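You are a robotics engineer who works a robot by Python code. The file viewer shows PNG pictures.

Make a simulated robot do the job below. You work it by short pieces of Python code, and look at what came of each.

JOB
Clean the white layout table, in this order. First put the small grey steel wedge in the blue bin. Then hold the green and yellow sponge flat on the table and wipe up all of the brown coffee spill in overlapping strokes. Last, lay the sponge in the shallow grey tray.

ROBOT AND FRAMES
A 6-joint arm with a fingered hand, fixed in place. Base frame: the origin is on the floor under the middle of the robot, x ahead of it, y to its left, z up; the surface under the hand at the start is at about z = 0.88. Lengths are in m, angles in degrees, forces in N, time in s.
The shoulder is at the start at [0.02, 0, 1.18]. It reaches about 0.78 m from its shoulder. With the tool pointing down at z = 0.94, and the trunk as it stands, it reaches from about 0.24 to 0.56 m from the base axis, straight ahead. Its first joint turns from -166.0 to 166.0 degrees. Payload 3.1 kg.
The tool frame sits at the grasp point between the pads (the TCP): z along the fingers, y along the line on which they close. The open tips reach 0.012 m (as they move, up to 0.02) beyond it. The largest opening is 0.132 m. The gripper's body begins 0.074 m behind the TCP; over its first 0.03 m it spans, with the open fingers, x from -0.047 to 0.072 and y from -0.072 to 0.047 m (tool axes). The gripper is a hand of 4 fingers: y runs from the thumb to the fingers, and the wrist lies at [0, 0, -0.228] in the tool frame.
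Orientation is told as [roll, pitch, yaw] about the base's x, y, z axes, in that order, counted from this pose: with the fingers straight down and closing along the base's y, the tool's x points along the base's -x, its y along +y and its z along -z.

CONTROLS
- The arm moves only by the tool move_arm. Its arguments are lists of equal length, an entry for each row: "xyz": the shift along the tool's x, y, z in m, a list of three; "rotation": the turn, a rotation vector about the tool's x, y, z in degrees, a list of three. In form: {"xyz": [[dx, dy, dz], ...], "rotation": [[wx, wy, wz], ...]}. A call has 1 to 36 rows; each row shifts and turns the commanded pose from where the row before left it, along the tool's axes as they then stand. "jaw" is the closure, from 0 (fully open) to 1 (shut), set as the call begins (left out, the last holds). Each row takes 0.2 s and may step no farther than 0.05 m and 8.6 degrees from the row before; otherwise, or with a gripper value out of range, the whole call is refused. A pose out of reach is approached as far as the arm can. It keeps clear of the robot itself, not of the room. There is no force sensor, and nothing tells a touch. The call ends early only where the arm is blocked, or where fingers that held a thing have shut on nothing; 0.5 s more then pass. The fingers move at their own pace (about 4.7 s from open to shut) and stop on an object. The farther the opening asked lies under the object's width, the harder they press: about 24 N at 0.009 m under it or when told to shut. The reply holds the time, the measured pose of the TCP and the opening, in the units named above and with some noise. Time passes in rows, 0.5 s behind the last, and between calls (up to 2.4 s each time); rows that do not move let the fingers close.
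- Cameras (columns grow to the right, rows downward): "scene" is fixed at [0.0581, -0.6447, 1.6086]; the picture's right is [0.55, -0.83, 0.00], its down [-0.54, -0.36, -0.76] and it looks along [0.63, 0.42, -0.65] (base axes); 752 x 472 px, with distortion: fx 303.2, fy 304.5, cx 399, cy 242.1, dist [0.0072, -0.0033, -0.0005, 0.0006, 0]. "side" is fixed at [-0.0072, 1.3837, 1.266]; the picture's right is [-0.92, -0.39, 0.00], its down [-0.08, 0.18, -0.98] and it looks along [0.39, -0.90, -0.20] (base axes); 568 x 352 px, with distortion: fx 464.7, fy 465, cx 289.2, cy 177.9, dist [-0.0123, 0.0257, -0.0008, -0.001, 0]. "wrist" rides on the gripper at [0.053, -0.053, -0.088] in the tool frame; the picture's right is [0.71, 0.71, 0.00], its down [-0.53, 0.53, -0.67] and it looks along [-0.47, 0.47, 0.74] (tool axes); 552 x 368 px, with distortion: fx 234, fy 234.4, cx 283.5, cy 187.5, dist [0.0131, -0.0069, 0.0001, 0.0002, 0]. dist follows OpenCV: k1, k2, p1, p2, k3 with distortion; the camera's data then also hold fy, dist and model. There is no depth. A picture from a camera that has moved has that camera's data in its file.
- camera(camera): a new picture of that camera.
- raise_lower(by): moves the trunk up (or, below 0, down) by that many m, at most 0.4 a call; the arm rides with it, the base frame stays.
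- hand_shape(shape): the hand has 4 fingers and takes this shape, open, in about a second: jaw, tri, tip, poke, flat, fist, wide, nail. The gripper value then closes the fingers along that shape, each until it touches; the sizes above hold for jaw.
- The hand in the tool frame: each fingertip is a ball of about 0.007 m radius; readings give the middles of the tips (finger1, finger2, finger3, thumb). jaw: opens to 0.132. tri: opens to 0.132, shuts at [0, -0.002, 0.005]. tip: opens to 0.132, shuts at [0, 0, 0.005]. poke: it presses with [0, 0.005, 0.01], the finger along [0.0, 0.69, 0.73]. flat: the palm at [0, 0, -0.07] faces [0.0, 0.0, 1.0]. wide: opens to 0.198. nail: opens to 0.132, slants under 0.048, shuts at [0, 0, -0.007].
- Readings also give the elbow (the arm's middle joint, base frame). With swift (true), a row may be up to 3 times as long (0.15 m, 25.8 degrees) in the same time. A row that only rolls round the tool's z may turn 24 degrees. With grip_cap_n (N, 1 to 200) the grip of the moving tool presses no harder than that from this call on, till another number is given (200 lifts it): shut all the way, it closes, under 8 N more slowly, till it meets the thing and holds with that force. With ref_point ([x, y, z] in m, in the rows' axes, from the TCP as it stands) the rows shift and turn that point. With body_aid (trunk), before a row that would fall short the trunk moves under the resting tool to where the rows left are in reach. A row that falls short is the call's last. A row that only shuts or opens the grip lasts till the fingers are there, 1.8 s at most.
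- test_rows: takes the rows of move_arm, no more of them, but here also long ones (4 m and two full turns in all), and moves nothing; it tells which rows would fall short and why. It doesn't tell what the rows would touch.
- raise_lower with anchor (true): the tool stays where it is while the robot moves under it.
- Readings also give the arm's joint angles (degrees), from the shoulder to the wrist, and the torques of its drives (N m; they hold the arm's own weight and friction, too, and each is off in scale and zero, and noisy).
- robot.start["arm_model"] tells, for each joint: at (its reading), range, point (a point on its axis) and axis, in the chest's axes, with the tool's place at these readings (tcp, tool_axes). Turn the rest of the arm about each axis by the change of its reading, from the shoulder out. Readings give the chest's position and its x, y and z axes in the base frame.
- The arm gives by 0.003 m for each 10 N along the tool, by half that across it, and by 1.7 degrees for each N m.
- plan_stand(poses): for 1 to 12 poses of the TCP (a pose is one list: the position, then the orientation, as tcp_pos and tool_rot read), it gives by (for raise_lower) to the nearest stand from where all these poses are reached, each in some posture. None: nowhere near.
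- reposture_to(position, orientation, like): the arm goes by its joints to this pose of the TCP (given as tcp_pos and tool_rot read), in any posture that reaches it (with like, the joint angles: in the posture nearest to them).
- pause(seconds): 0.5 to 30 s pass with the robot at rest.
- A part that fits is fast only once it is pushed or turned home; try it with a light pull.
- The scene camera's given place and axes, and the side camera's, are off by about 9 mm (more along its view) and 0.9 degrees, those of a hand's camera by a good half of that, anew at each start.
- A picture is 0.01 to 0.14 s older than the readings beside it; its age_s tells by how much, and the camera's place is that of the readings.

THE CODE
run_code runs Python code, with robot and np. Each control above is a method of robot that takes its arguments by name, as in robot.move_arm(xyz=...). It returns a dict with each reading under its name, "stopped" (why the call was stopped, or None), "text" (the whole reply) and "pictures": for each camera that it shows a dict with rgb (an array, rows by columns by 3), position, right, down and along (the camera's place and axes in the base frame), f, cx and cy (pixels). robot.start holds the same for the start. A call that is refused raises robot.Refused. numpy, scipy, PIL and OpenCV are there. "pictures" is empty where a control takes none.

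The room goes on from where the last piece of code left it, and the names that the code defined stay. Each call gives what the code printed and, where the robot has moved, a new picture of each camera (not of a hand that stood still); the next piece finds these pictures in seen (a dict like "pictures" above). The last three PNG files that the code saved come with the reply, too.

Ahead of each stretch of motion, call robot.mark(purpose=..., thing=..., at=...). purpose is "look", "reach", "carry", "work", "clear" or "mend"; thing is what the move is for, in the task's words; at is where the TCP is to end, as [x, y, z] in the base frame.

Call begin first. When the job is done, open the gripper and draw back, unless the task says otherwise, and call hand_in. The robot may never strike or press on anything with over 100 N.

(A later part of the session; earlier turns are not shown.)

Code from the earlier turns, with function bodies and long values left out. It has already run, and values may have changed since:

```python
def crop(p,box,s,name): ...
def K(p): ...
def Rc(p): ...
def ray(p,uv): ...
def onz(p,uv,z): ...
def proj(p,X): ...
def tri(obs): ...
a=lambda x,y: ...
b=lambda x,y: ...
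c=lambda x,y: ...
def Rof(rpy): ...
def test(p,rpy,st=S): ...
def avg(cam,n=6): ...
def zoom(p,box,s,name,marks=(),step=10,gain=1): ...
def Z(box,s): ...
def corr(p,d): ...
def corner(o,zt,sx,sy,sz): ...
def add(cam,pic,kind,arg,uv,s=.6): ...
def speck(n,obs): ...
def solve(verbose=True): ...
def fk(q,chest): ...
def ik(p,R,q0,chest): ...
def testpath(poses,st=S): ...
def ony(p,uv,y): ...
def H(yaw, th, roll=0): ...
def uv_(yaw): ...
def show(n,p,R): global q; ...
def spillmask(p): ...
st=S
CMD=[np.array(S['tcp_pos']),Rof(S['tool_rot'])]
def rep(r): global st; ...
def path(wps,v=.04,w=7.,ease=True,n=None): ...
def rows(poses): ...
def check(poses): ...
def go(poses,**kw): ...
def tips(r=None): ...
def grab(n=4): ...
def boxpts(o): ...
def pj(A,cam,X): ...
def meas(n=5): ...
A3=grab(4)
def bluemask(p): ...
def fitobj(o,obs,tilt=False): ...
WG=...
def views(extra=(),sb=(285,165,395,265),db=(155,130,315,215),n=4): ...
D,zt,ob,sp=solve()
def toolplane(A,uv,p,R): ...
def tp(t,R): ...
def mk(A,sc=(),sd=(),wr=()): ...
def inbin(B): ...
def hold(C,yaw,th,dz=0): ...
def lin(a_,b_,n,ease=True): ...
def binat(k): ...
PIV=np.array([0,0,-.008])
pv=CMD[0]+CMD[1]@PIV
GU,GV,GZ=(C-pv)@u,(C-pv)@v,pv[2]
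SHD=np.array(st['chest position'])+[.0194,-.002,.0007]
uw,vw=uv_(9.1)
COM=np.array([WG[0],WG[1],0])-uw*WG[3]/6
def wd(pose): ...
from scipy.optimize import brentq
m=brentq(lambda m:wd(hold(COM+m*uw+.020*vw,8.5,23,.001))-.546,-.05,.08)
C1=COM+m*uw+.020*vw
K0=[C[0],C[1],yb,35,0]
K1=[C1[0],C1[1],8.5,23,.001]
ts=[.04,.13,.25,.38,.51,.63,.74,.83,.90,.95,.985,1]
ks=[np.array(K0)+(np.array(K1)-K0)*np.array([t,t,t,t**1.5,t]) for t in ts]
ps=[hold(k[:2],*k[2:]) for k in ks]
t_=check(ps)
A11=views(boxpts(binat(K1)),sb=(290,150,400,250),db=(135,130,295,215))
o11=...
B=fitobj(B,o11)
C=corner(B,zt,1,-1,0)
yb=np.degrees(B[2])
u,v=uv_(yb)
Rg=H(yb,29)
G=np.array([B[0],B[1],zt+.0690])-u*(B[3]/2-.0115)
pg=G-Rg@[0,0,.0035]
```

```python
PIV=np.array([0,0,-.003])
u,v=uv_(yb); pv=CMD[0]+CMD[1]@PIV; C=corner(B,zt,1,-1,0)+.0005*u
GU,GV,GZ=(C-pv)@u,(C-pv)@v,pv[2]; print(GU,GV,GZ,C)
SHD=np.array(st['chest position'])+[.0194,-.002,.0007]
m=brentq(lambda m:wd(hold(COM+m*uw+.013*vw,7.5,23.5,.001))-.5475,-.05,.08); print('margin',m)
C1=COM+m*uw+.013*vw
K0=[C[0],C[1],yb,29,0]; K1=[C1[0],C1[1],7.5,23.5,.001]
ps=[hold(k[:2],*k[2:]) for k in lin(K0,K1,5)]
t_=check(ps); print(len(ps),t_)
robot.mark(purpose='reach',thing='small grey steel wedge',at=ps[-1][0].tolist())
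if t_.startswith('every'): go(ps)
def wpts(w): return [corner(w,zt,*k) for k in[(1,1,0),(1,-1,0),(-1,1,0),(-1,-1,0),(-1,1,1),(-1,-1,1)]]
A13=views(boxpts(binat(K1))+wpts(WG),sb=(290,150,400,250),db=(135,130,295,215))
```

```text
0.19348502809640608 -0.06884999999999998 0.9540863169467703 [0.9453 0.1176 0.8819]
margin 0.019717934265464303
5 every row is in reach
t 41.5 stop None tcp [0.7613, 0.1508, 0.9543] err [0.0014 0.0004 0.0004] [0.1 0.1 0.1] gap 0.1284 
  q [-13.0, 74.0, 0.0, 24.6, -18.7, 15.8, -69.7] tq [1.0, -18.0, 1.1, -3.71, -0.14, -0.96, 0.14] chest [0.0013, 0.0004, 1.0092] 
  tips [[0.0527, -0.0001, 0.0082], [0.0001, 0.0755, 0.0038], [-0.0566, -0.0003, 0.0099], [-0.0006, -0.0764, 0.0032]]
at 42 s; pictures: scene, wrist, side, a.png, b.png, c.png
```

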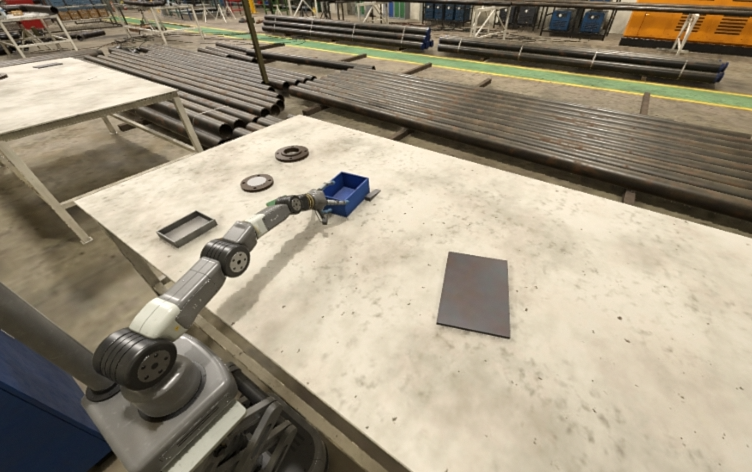

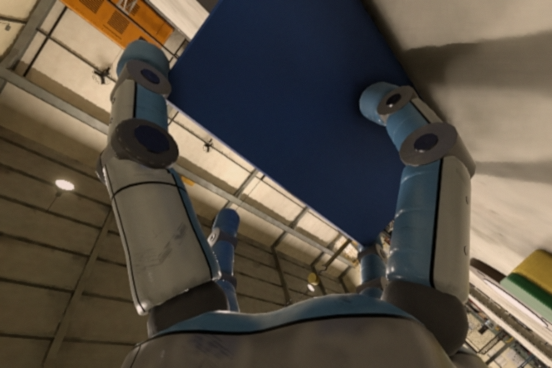

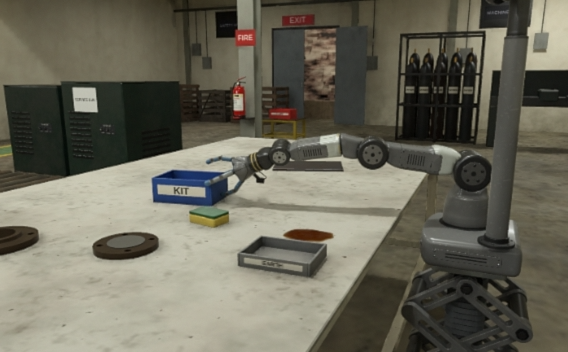

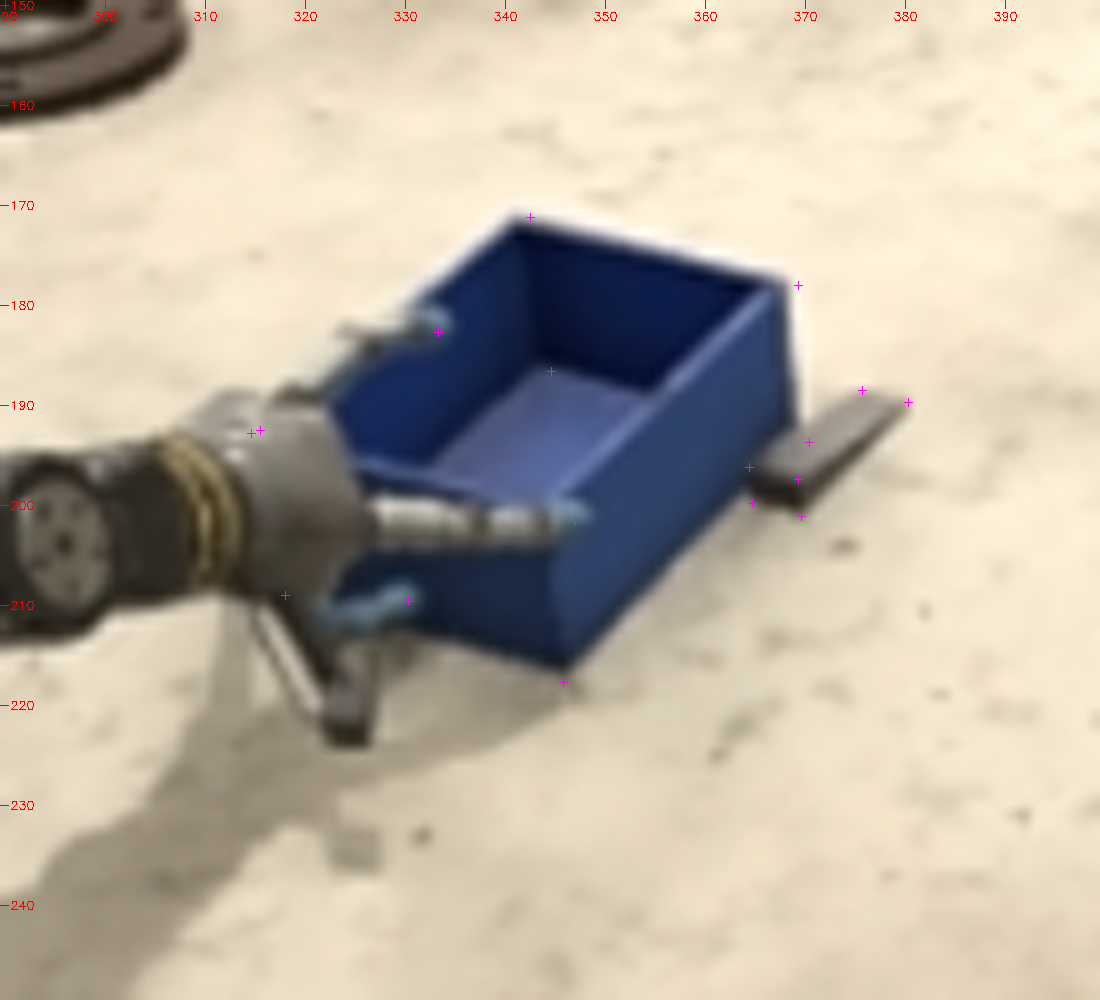

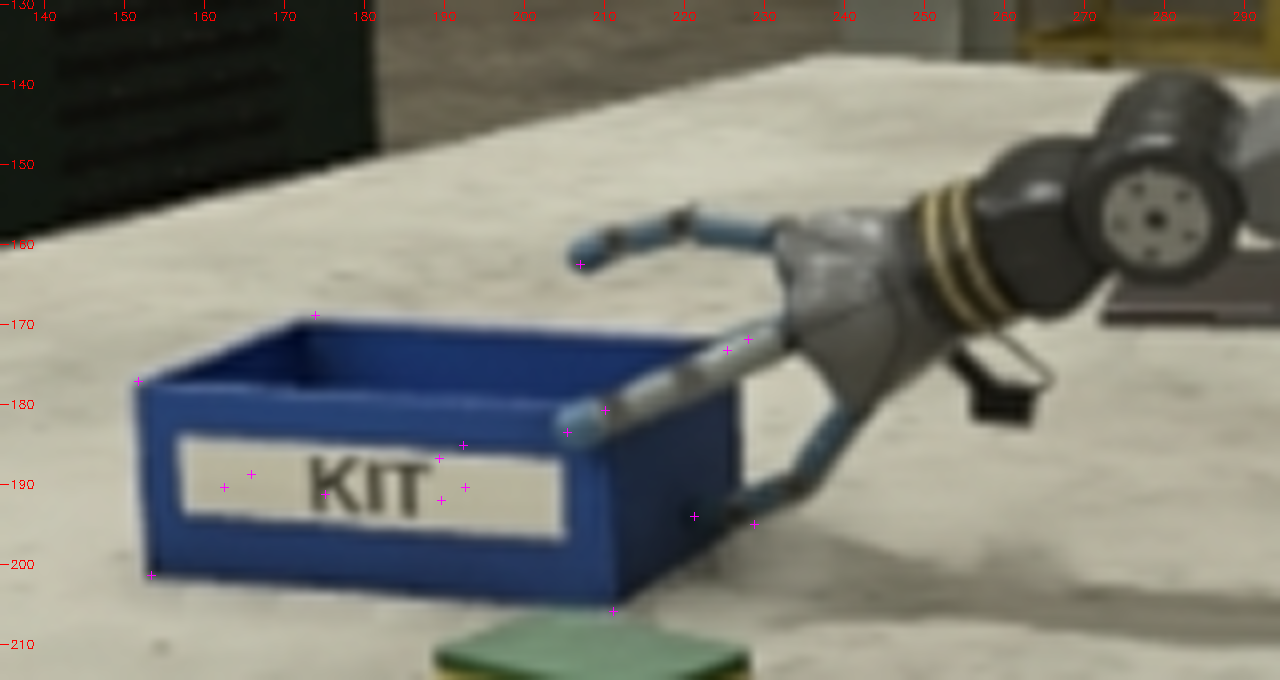

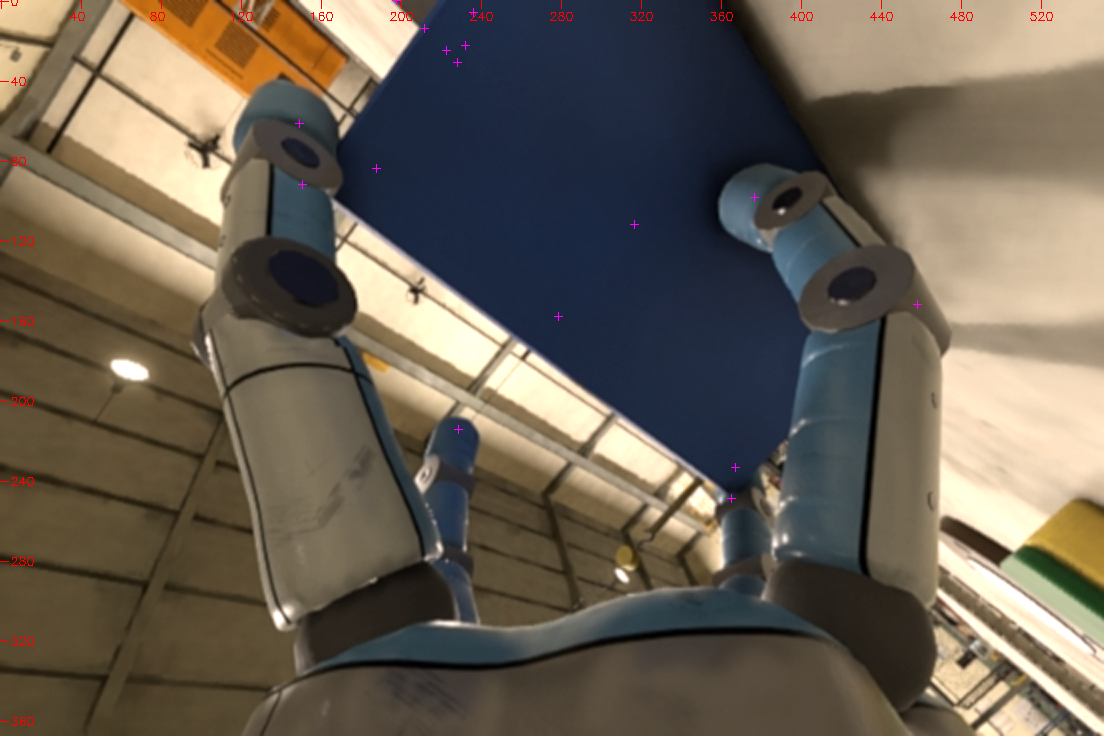

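```python
def sweep(Kk,steps,dmax=.5475,maxrot=3):
    Kk=np.array(Kk,float); out=[]
    for ds,beta in steps:
        u,v=uv_(Kk[2]); d=-v*np.cos(np.radians(beta))-u*np.sin(np.radians(beta)); Kk=Kk.copy(); Kk[:2]+=ds*d[:2]
        f=lambda y:wd(hold(Kk[:2],y,Kk[3],Kk[4]))-dmax
        if f(Kk[2])<0: Kk[2]=Kk[2]-maxrot if f(Kk[2]-maxrot)<0 else brentq(f,Kk[2]-maxrot,Kk[2])
        out.append(Kk)
    return out
ks=sweep(K1,[(.004,0),(.005,0)]+[(.0055,15)]*6); print(ks[-1])
ps=[hold(k[:2],*k[2:]) for k in ks]
t_=check(ps); print(len(ps),t_)
robot.mark(purpose='work',thing='small grey steel wedge',at=ps[-1][0].tolist())
if t_.startswith('every'): go(ps); K1=ks[-1]
def wedgeat(k,m): 
    u,v=uv_(k[2]); c_=np.r_[k[:2],0]-v*.012+u*(WG[3]/6-m); return np.r_[c_[:2],np.radians(k[2]),WG[3:]]
A14=views(boxpts(binat(K1))+wpts(wedgeat(K1,.02)),sb=(300,155,410,245),db=(135,130,295,215))
```

```text
[ 0.9532  0.0657  1.2462 23.5     0.001 ]
8 every row is in reach
t 43.6 stop None tcp [0.7611, 0.1299, 0.9542] err [ 0.0001 -0.0004  0.0003] [-0.   0.3 -0.1] gap 0.1273 
  q [-13.2, 73.9, 0.0, 24.6, -36.5, 19.1, -50.0] tq [0.56, -19.14, 1.08, -4.3, -0.35, -0.96, -0.03] chest [0.0016, 0.0004, 1.0091] 
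  tips [[0.0698, -0.0001, 0.0052], [0.0001, 0.0715, 0.0052], [-0.0702, -0.0002, 0.0055], [0.0005, -0.0701, 0.0049]]
at 44 s; pictures: scene, wrist, side, a.png, b.png, c.png
```

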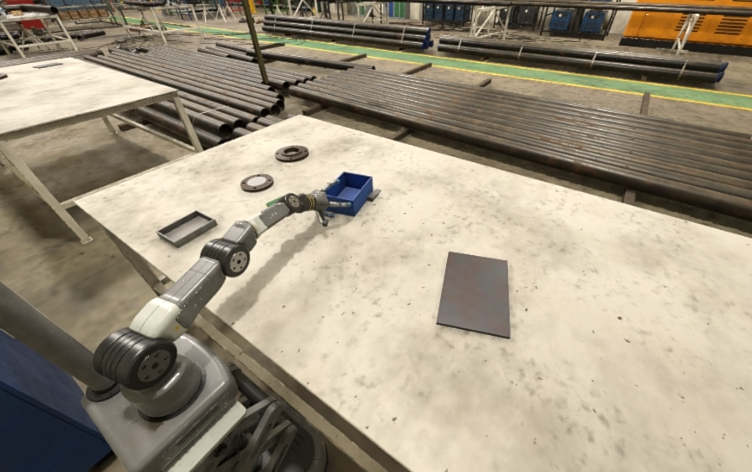

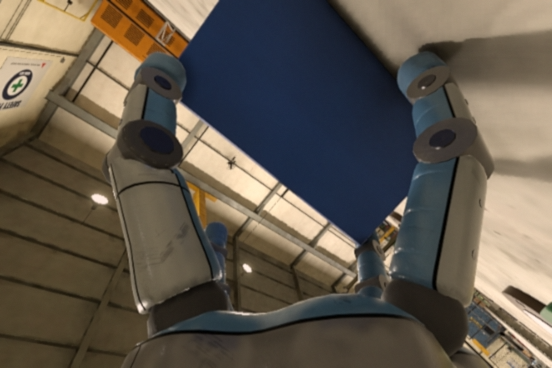

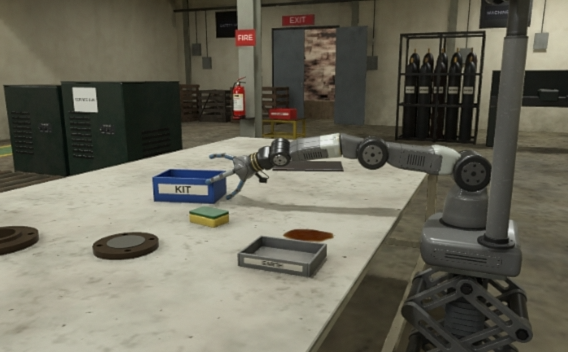

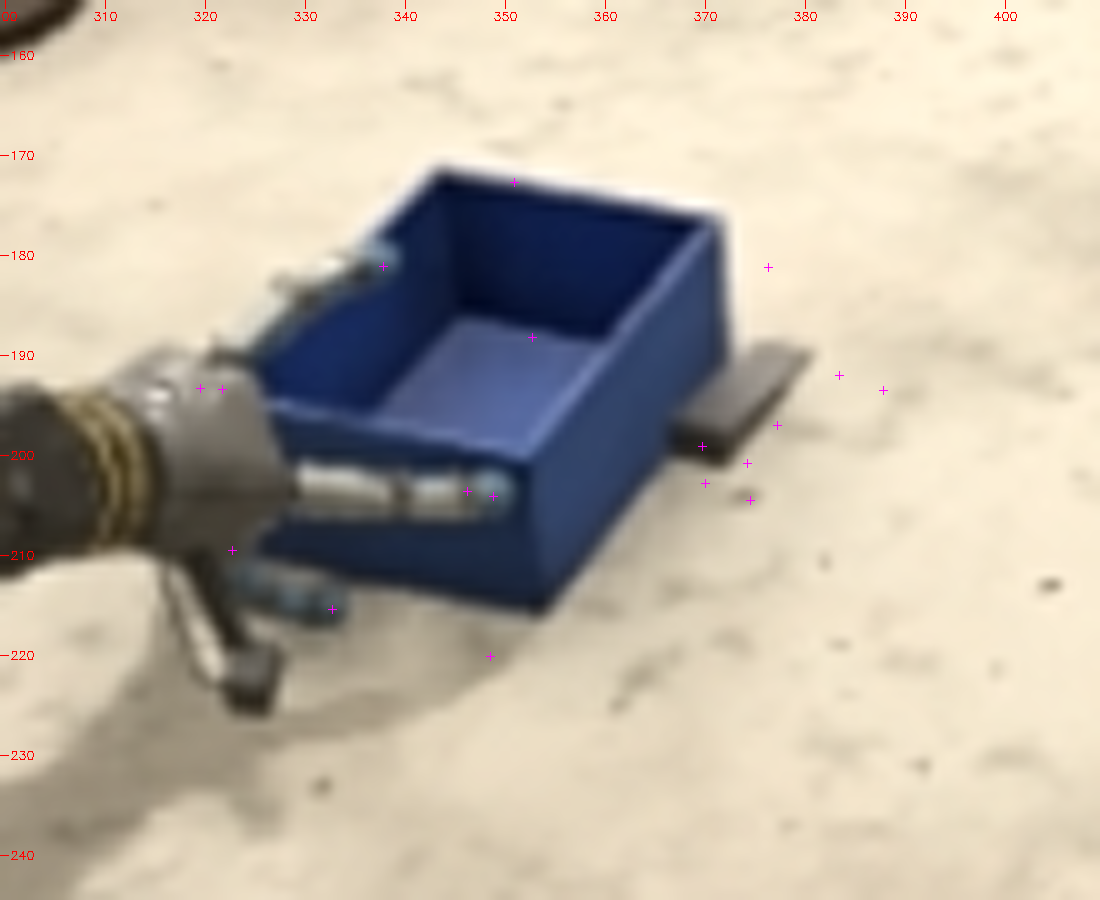

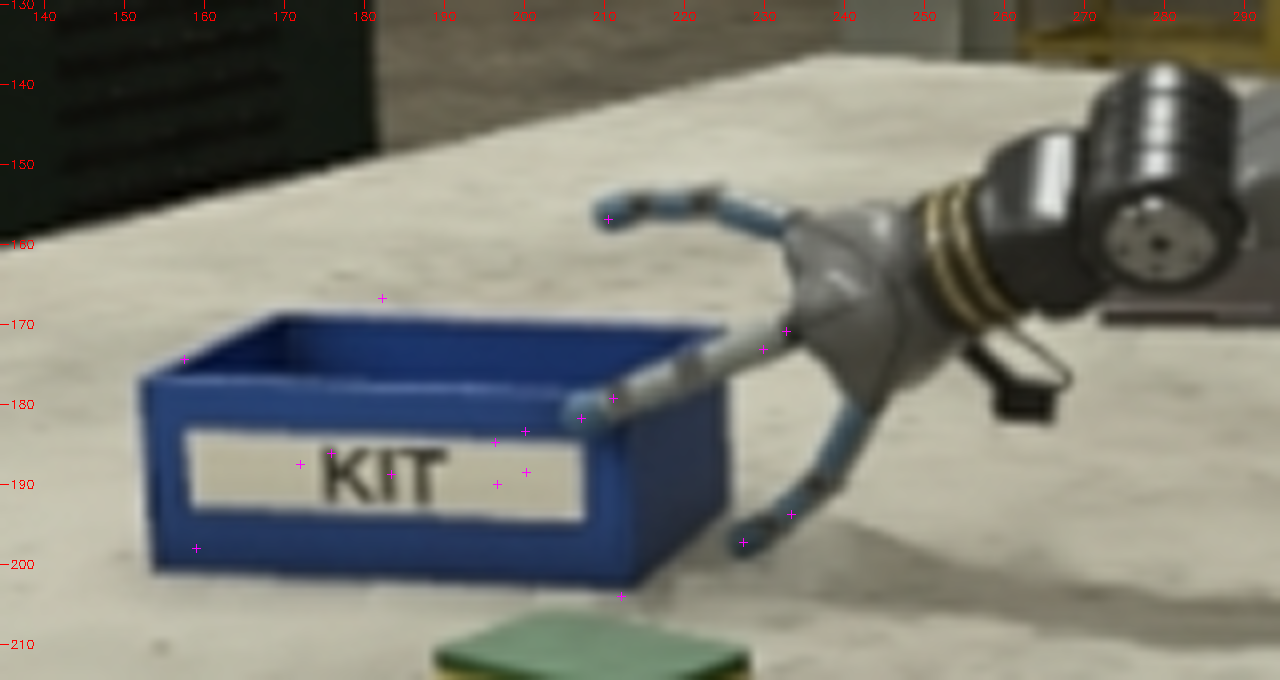

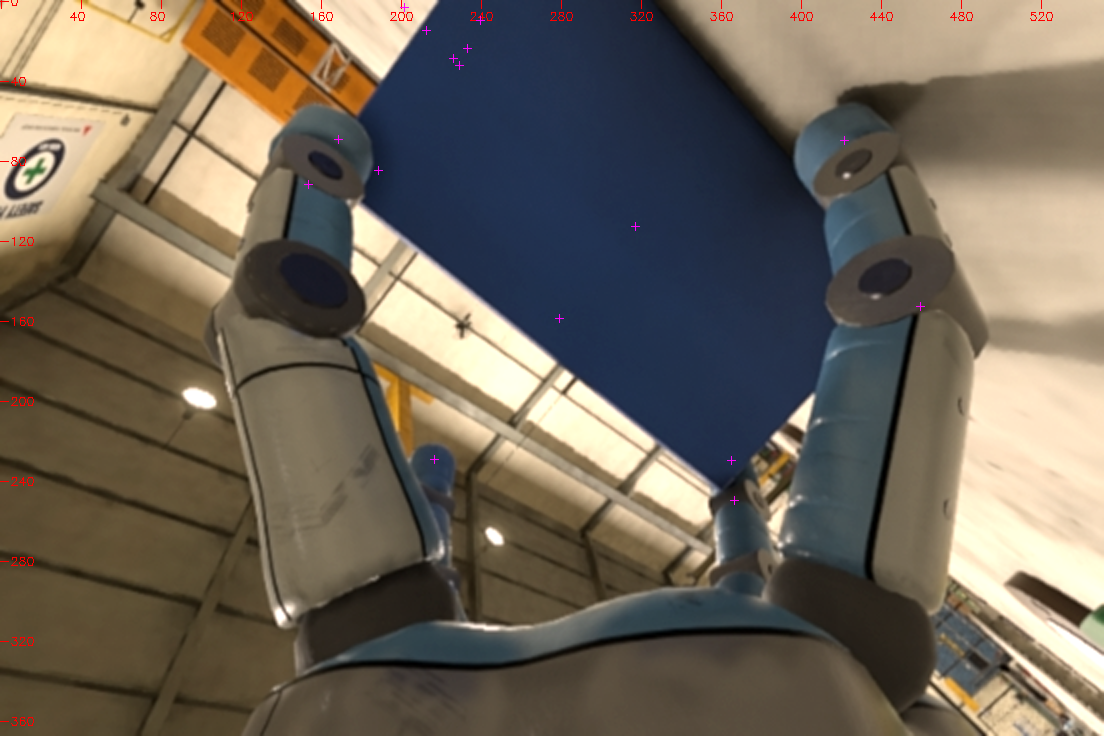

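```python
z1=Z((300,155),10);z2=Z((135,130),8)
B=fitobj(B,mk(A14,[((1,-1,1),(725,212)),((1,1,1),(437,163)),((-1,-1,0),(545,619)),((-1,-1,1),(528,461))],
 [((1,-1,1),(283,311)),((1,1,1),(138,379)),((1,1,0),(152,572)),((-1,1,0),(636,589)),((-1,-1,1),(727,328))],[((-1,1,1),(732,497))]))
WG=fitobj(WG,mk(A14,[((1,1,0),(768,338)),((1,-1,0),(818,350)),((-1,-1,0),(727,469)),((-1,1,0),(670,457)),((-1,-1,1),(724,433))]))
print(inbin(B))
for k in((-1,1),(-1,-1),(1,-1)): c_=corner(B,zt,*k,0); print(k,c_,np.linalg.norm((c_-SHD)[:2]))
uw,vw=uv_(np.degrees(WG[2])); COM=np.array([WG[0],WG[1],0])-uw*WG[3]/6; print(COM,np.linalg.norm((COM-SHD)[:2]))
# wall thickness from the earlier close picture
W3=corr(A3['wrist'],D['wrist']); zz=Z((200,0),3)
print(onz(W3,zz(444,586),zt+.0785)-onz(W3,zz(441,573),zt+.0785), onz(W3,zz(693,447),zt+.0785),onz(W3,zz(697,410),zt+.0785),onz(W3,zz(444,586),zt+.0785))
```

```text
fit [0.8628 0.1498] yaw 14.3  res [-0.4  0.9  0.   0.7 -0.4  0.6 -0.9 -0.4 -0.8  0.3  0.2  0.2 -0.   0.3 -0.1  0.8  0.5 -0.6 -1.5 -0.4]
fit [0.9606 0.0878] yaw 13.2  res [ 0.1  0.4 -0.2  0.  -0.3 -0.2  0.8  0.1 -0.2 -0.3]
[[-0.0268  0.0112  0.0063]
 [ 0.0169  0.0744  0.0701]
 [ 0.0284 -0.002   0.1343]
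 [-0.0159 -0.0633  0.0698]]
(-1, 1) [0.7494 0.1919 0.8819] 0.7539819300198687
(-1, -1) [0.7835 0.0585 0.8819] 0.7652019538263541
(1, -1) [0.9761 0.1078 0.8819] 0.9616787005578589
[0.944  0.0839 0.    ] 0.9272945627090596
[0.0072 0.0118 0.    ] [0.6261 0.0775 0.9604] [0.6224 0.0686 0.9604] [0.7419 0.166  0.9604]
at 44 s; pictures: none, as the robot has not moved
```

```python
yb=np.degrees(B[2]); u,v=uv_(yb); CL=corner(B,zt,-1,1,1)
F3=np.array([-.04,0,.009])
Rh=H(yb-1,26,25); print('finger dirs',(Rh@np.array([[1,0,0],[0,1,0],[-1,0,0],[0,-1,0]]).T).T.round(2))
ph=CL+.009*u-.018*v+[0,0,.014]-Rh@F3; print(ph,wd((ph,Rh)),wd((ph+.008*u-[0,0,.018],Rh)))
robot.mark(purpose='mend',thing='blue bin',at=ph.tolist())
pb=CMD[0]+[-.028,.002,.003]
go(path([(pb,CMD[1])],n=2))
ps=path([(ph-.028*u+[0,0,.008],H(yb-4,26,20)),(ph,Rh)],v=.012,w=4)
ch=np.array(st['chest position']); q=np.array(st['joint angles'])
t_=check(ps); print(len(ps),t_)
if t_.startswith('every'): go(ps,jaw=.667)
print(inbin(B))
A15=views(boxpts(B),sb=(290,155,400,245),db=(135,130,295,215))
zoom(A15['side'],(195,160,255,210),18,'b.png',gain=1.5)
```

```text
finger dirs [[-0.48  0.32 -0.81]
 [-0.03  0.92  0.38]
 [ 0.48 -0.32  0.81]
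 [ 0.03 -0.92 -0.38]]
[0.7353 0.1876 0.9458] 0.535665126085817 0.542756539170506
t 44.5 stop None tcp [0.7343, 0.1324, 0.957] err [0.0013 0.0001 0.0001] [-0.  -0.  -0.1] gap 0.1264 
  q [-14.2, 60.3, 0.0, 51.1, -77.8, 12.4, -7.1] tq [0.51, -16.99, 1.01, -4.55, -0.2, -0.15, -0.09] chest [0.0015, 0.0004, 1.0091] 
  tips [[0.0698, -0.0001, 0.0052], [-0.0003, 0.0693, 0.0049], [-0.0702, -0.0002, 0.0055], [0.0005, -0.0701, 0.0049]]
9 every row is in reach
t 46.7 stop None tcp [0.7365, 0.1894, 0.946] err [0.0012 0.0018 0.0002] [-0.1  0.2 -0. ] gap 0.0658 
  q [-15.2, 66.1, 0.0, 40.0, -10.6, 10.2, -53.6] tq [0.37, -18.61, 1.1, -4.08, -0.19, -1.22, 0.0] chest [0.0017, 0.0004, 1.0091] 
  tips [[0.0386, -0.0005, 0.005], [0.0001, 0.0383, 0.0047], [-0.039, -0.0001, 0.005], [0.0003, -0.0396, 0.0046]]
[[-0.0239  0.0857  0.0303]
 [-0.0012  0.1042  0.0764]
 [ 0.0067  0.0527  0.0935]
 [-0.0172  0.0339  0.0468]]
at 47 s; pictures: scene, wrist, side, a.png, c.png, b.png
```

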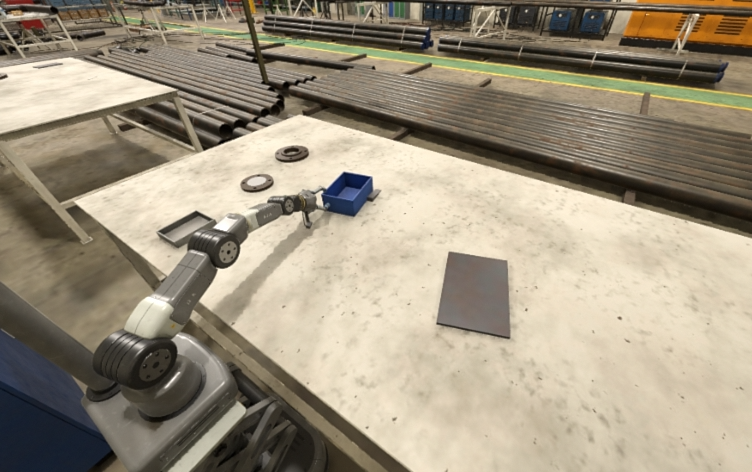

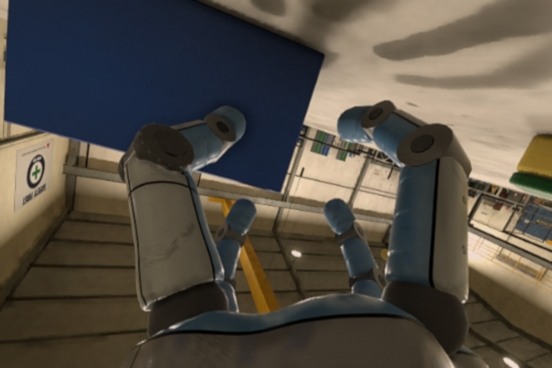

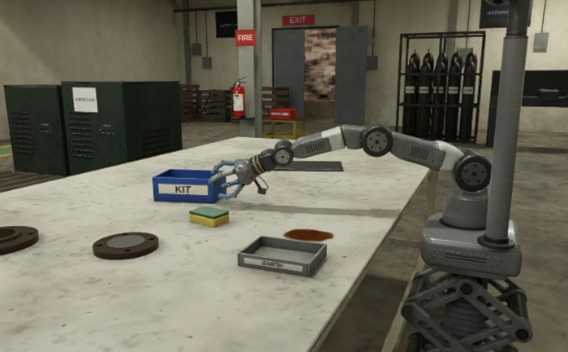

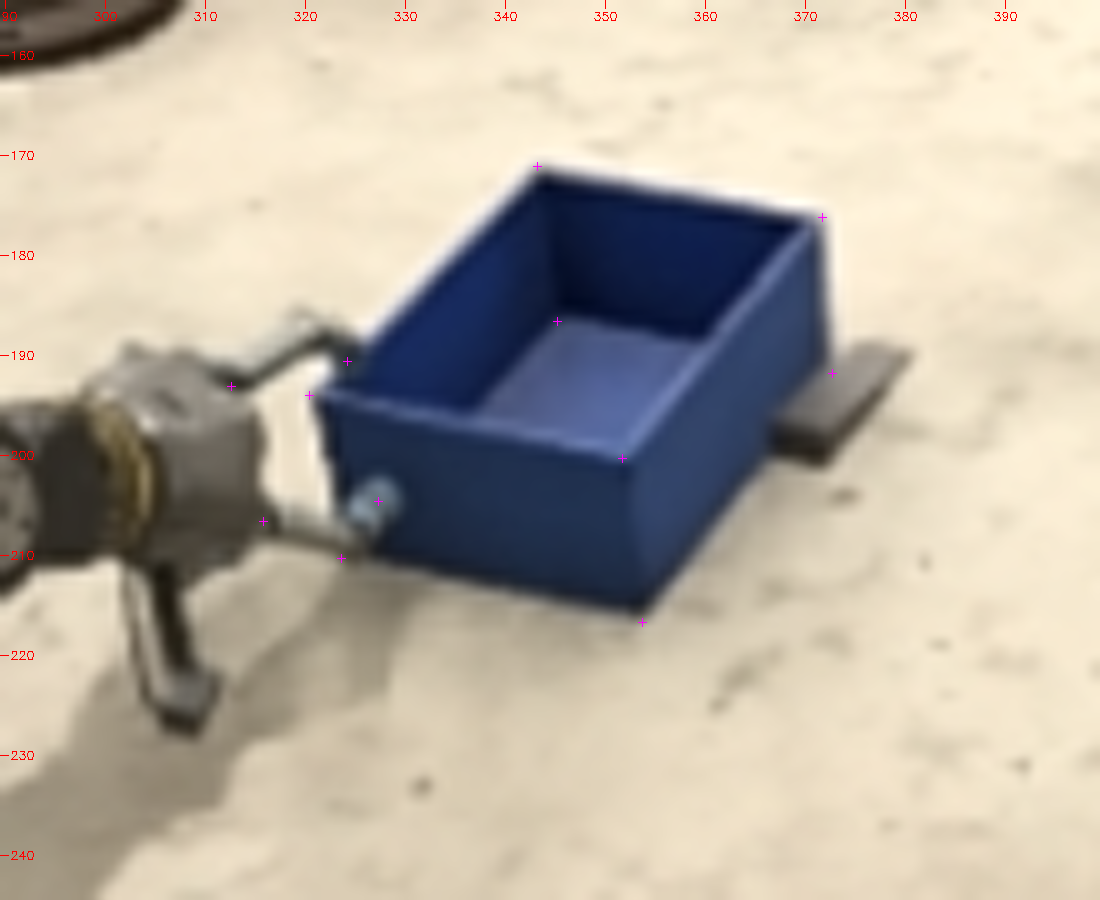

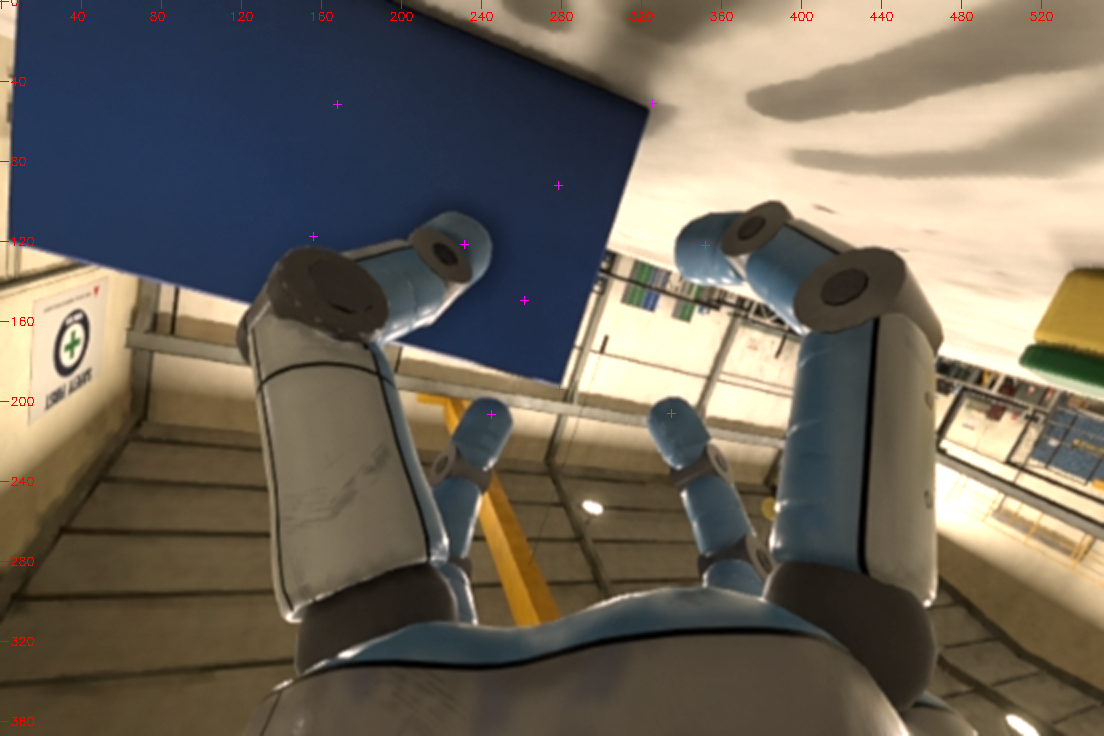

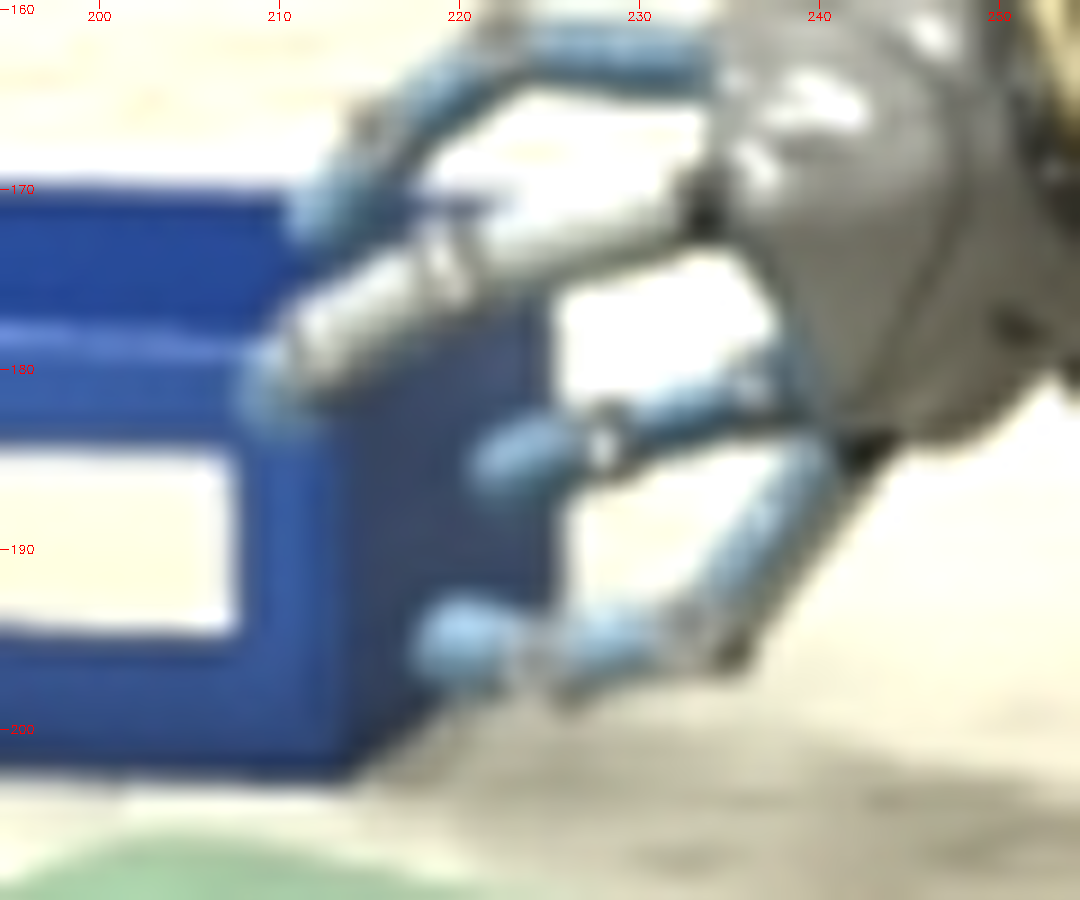

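```python
F3=np.array([-.039,0,.005])
def hk(du,dv,dz,R): return (CL+du*u+dv*v+[0,0,dz]-R@F3,R)
Ra=H(yb,26.5,25)
wps=[hk(.0175,-.022,.009,Ra),hk(.0185,-.022,-.006,Ra)]
ps=path(wps,v=.008)
keep=list(CMD);CMD[:]=ps[-1]
ps+=path([hk(.006,-.016,-.008,H(yb,30,25)),hk(-.026,.001,-.008,H(yb,32,25))],v=.009,w=2)
CMD[:]=keep
t_=check(ps); print(len(ps),t_,max(wd(p_) for p_ in ps))
robot.mark(purpose='mend',thing='blue bin',at=ps[-1][0].tolist())
if t_.startswith('every'): go(ps)
A16=views(boxpts(B),sb=(290,155,400,245),db=(135,130,295,215))
```

```text
12 every row is in reach 0.5484841186331902
t 49.6 stop None tcp [0.6984, 0.1969, 0.9251] err [ 0.0008  0.0002 -0.    ] [ 0.2  0.  -0.1] gap 0.0649 
  q [-16.8, 58.0, 0.0, 56.4, -15.1, 7.7, -48.5] tq [0.07, -15.14, 1.07, -3.66, 0.13, -0.41, -0.06] chest [0.0016, 0.0003, 1.0092] 
  tips [[0.0386, -0.0005, 0.005], [0.0001, 0.0383, 0.0047], [-0.039, -0.0001, 0.005], [-0.0004, -0.0395, 0.0048]]
at 50 s; pictures: scene, wrist, side, a.png, b.png, c.png
```

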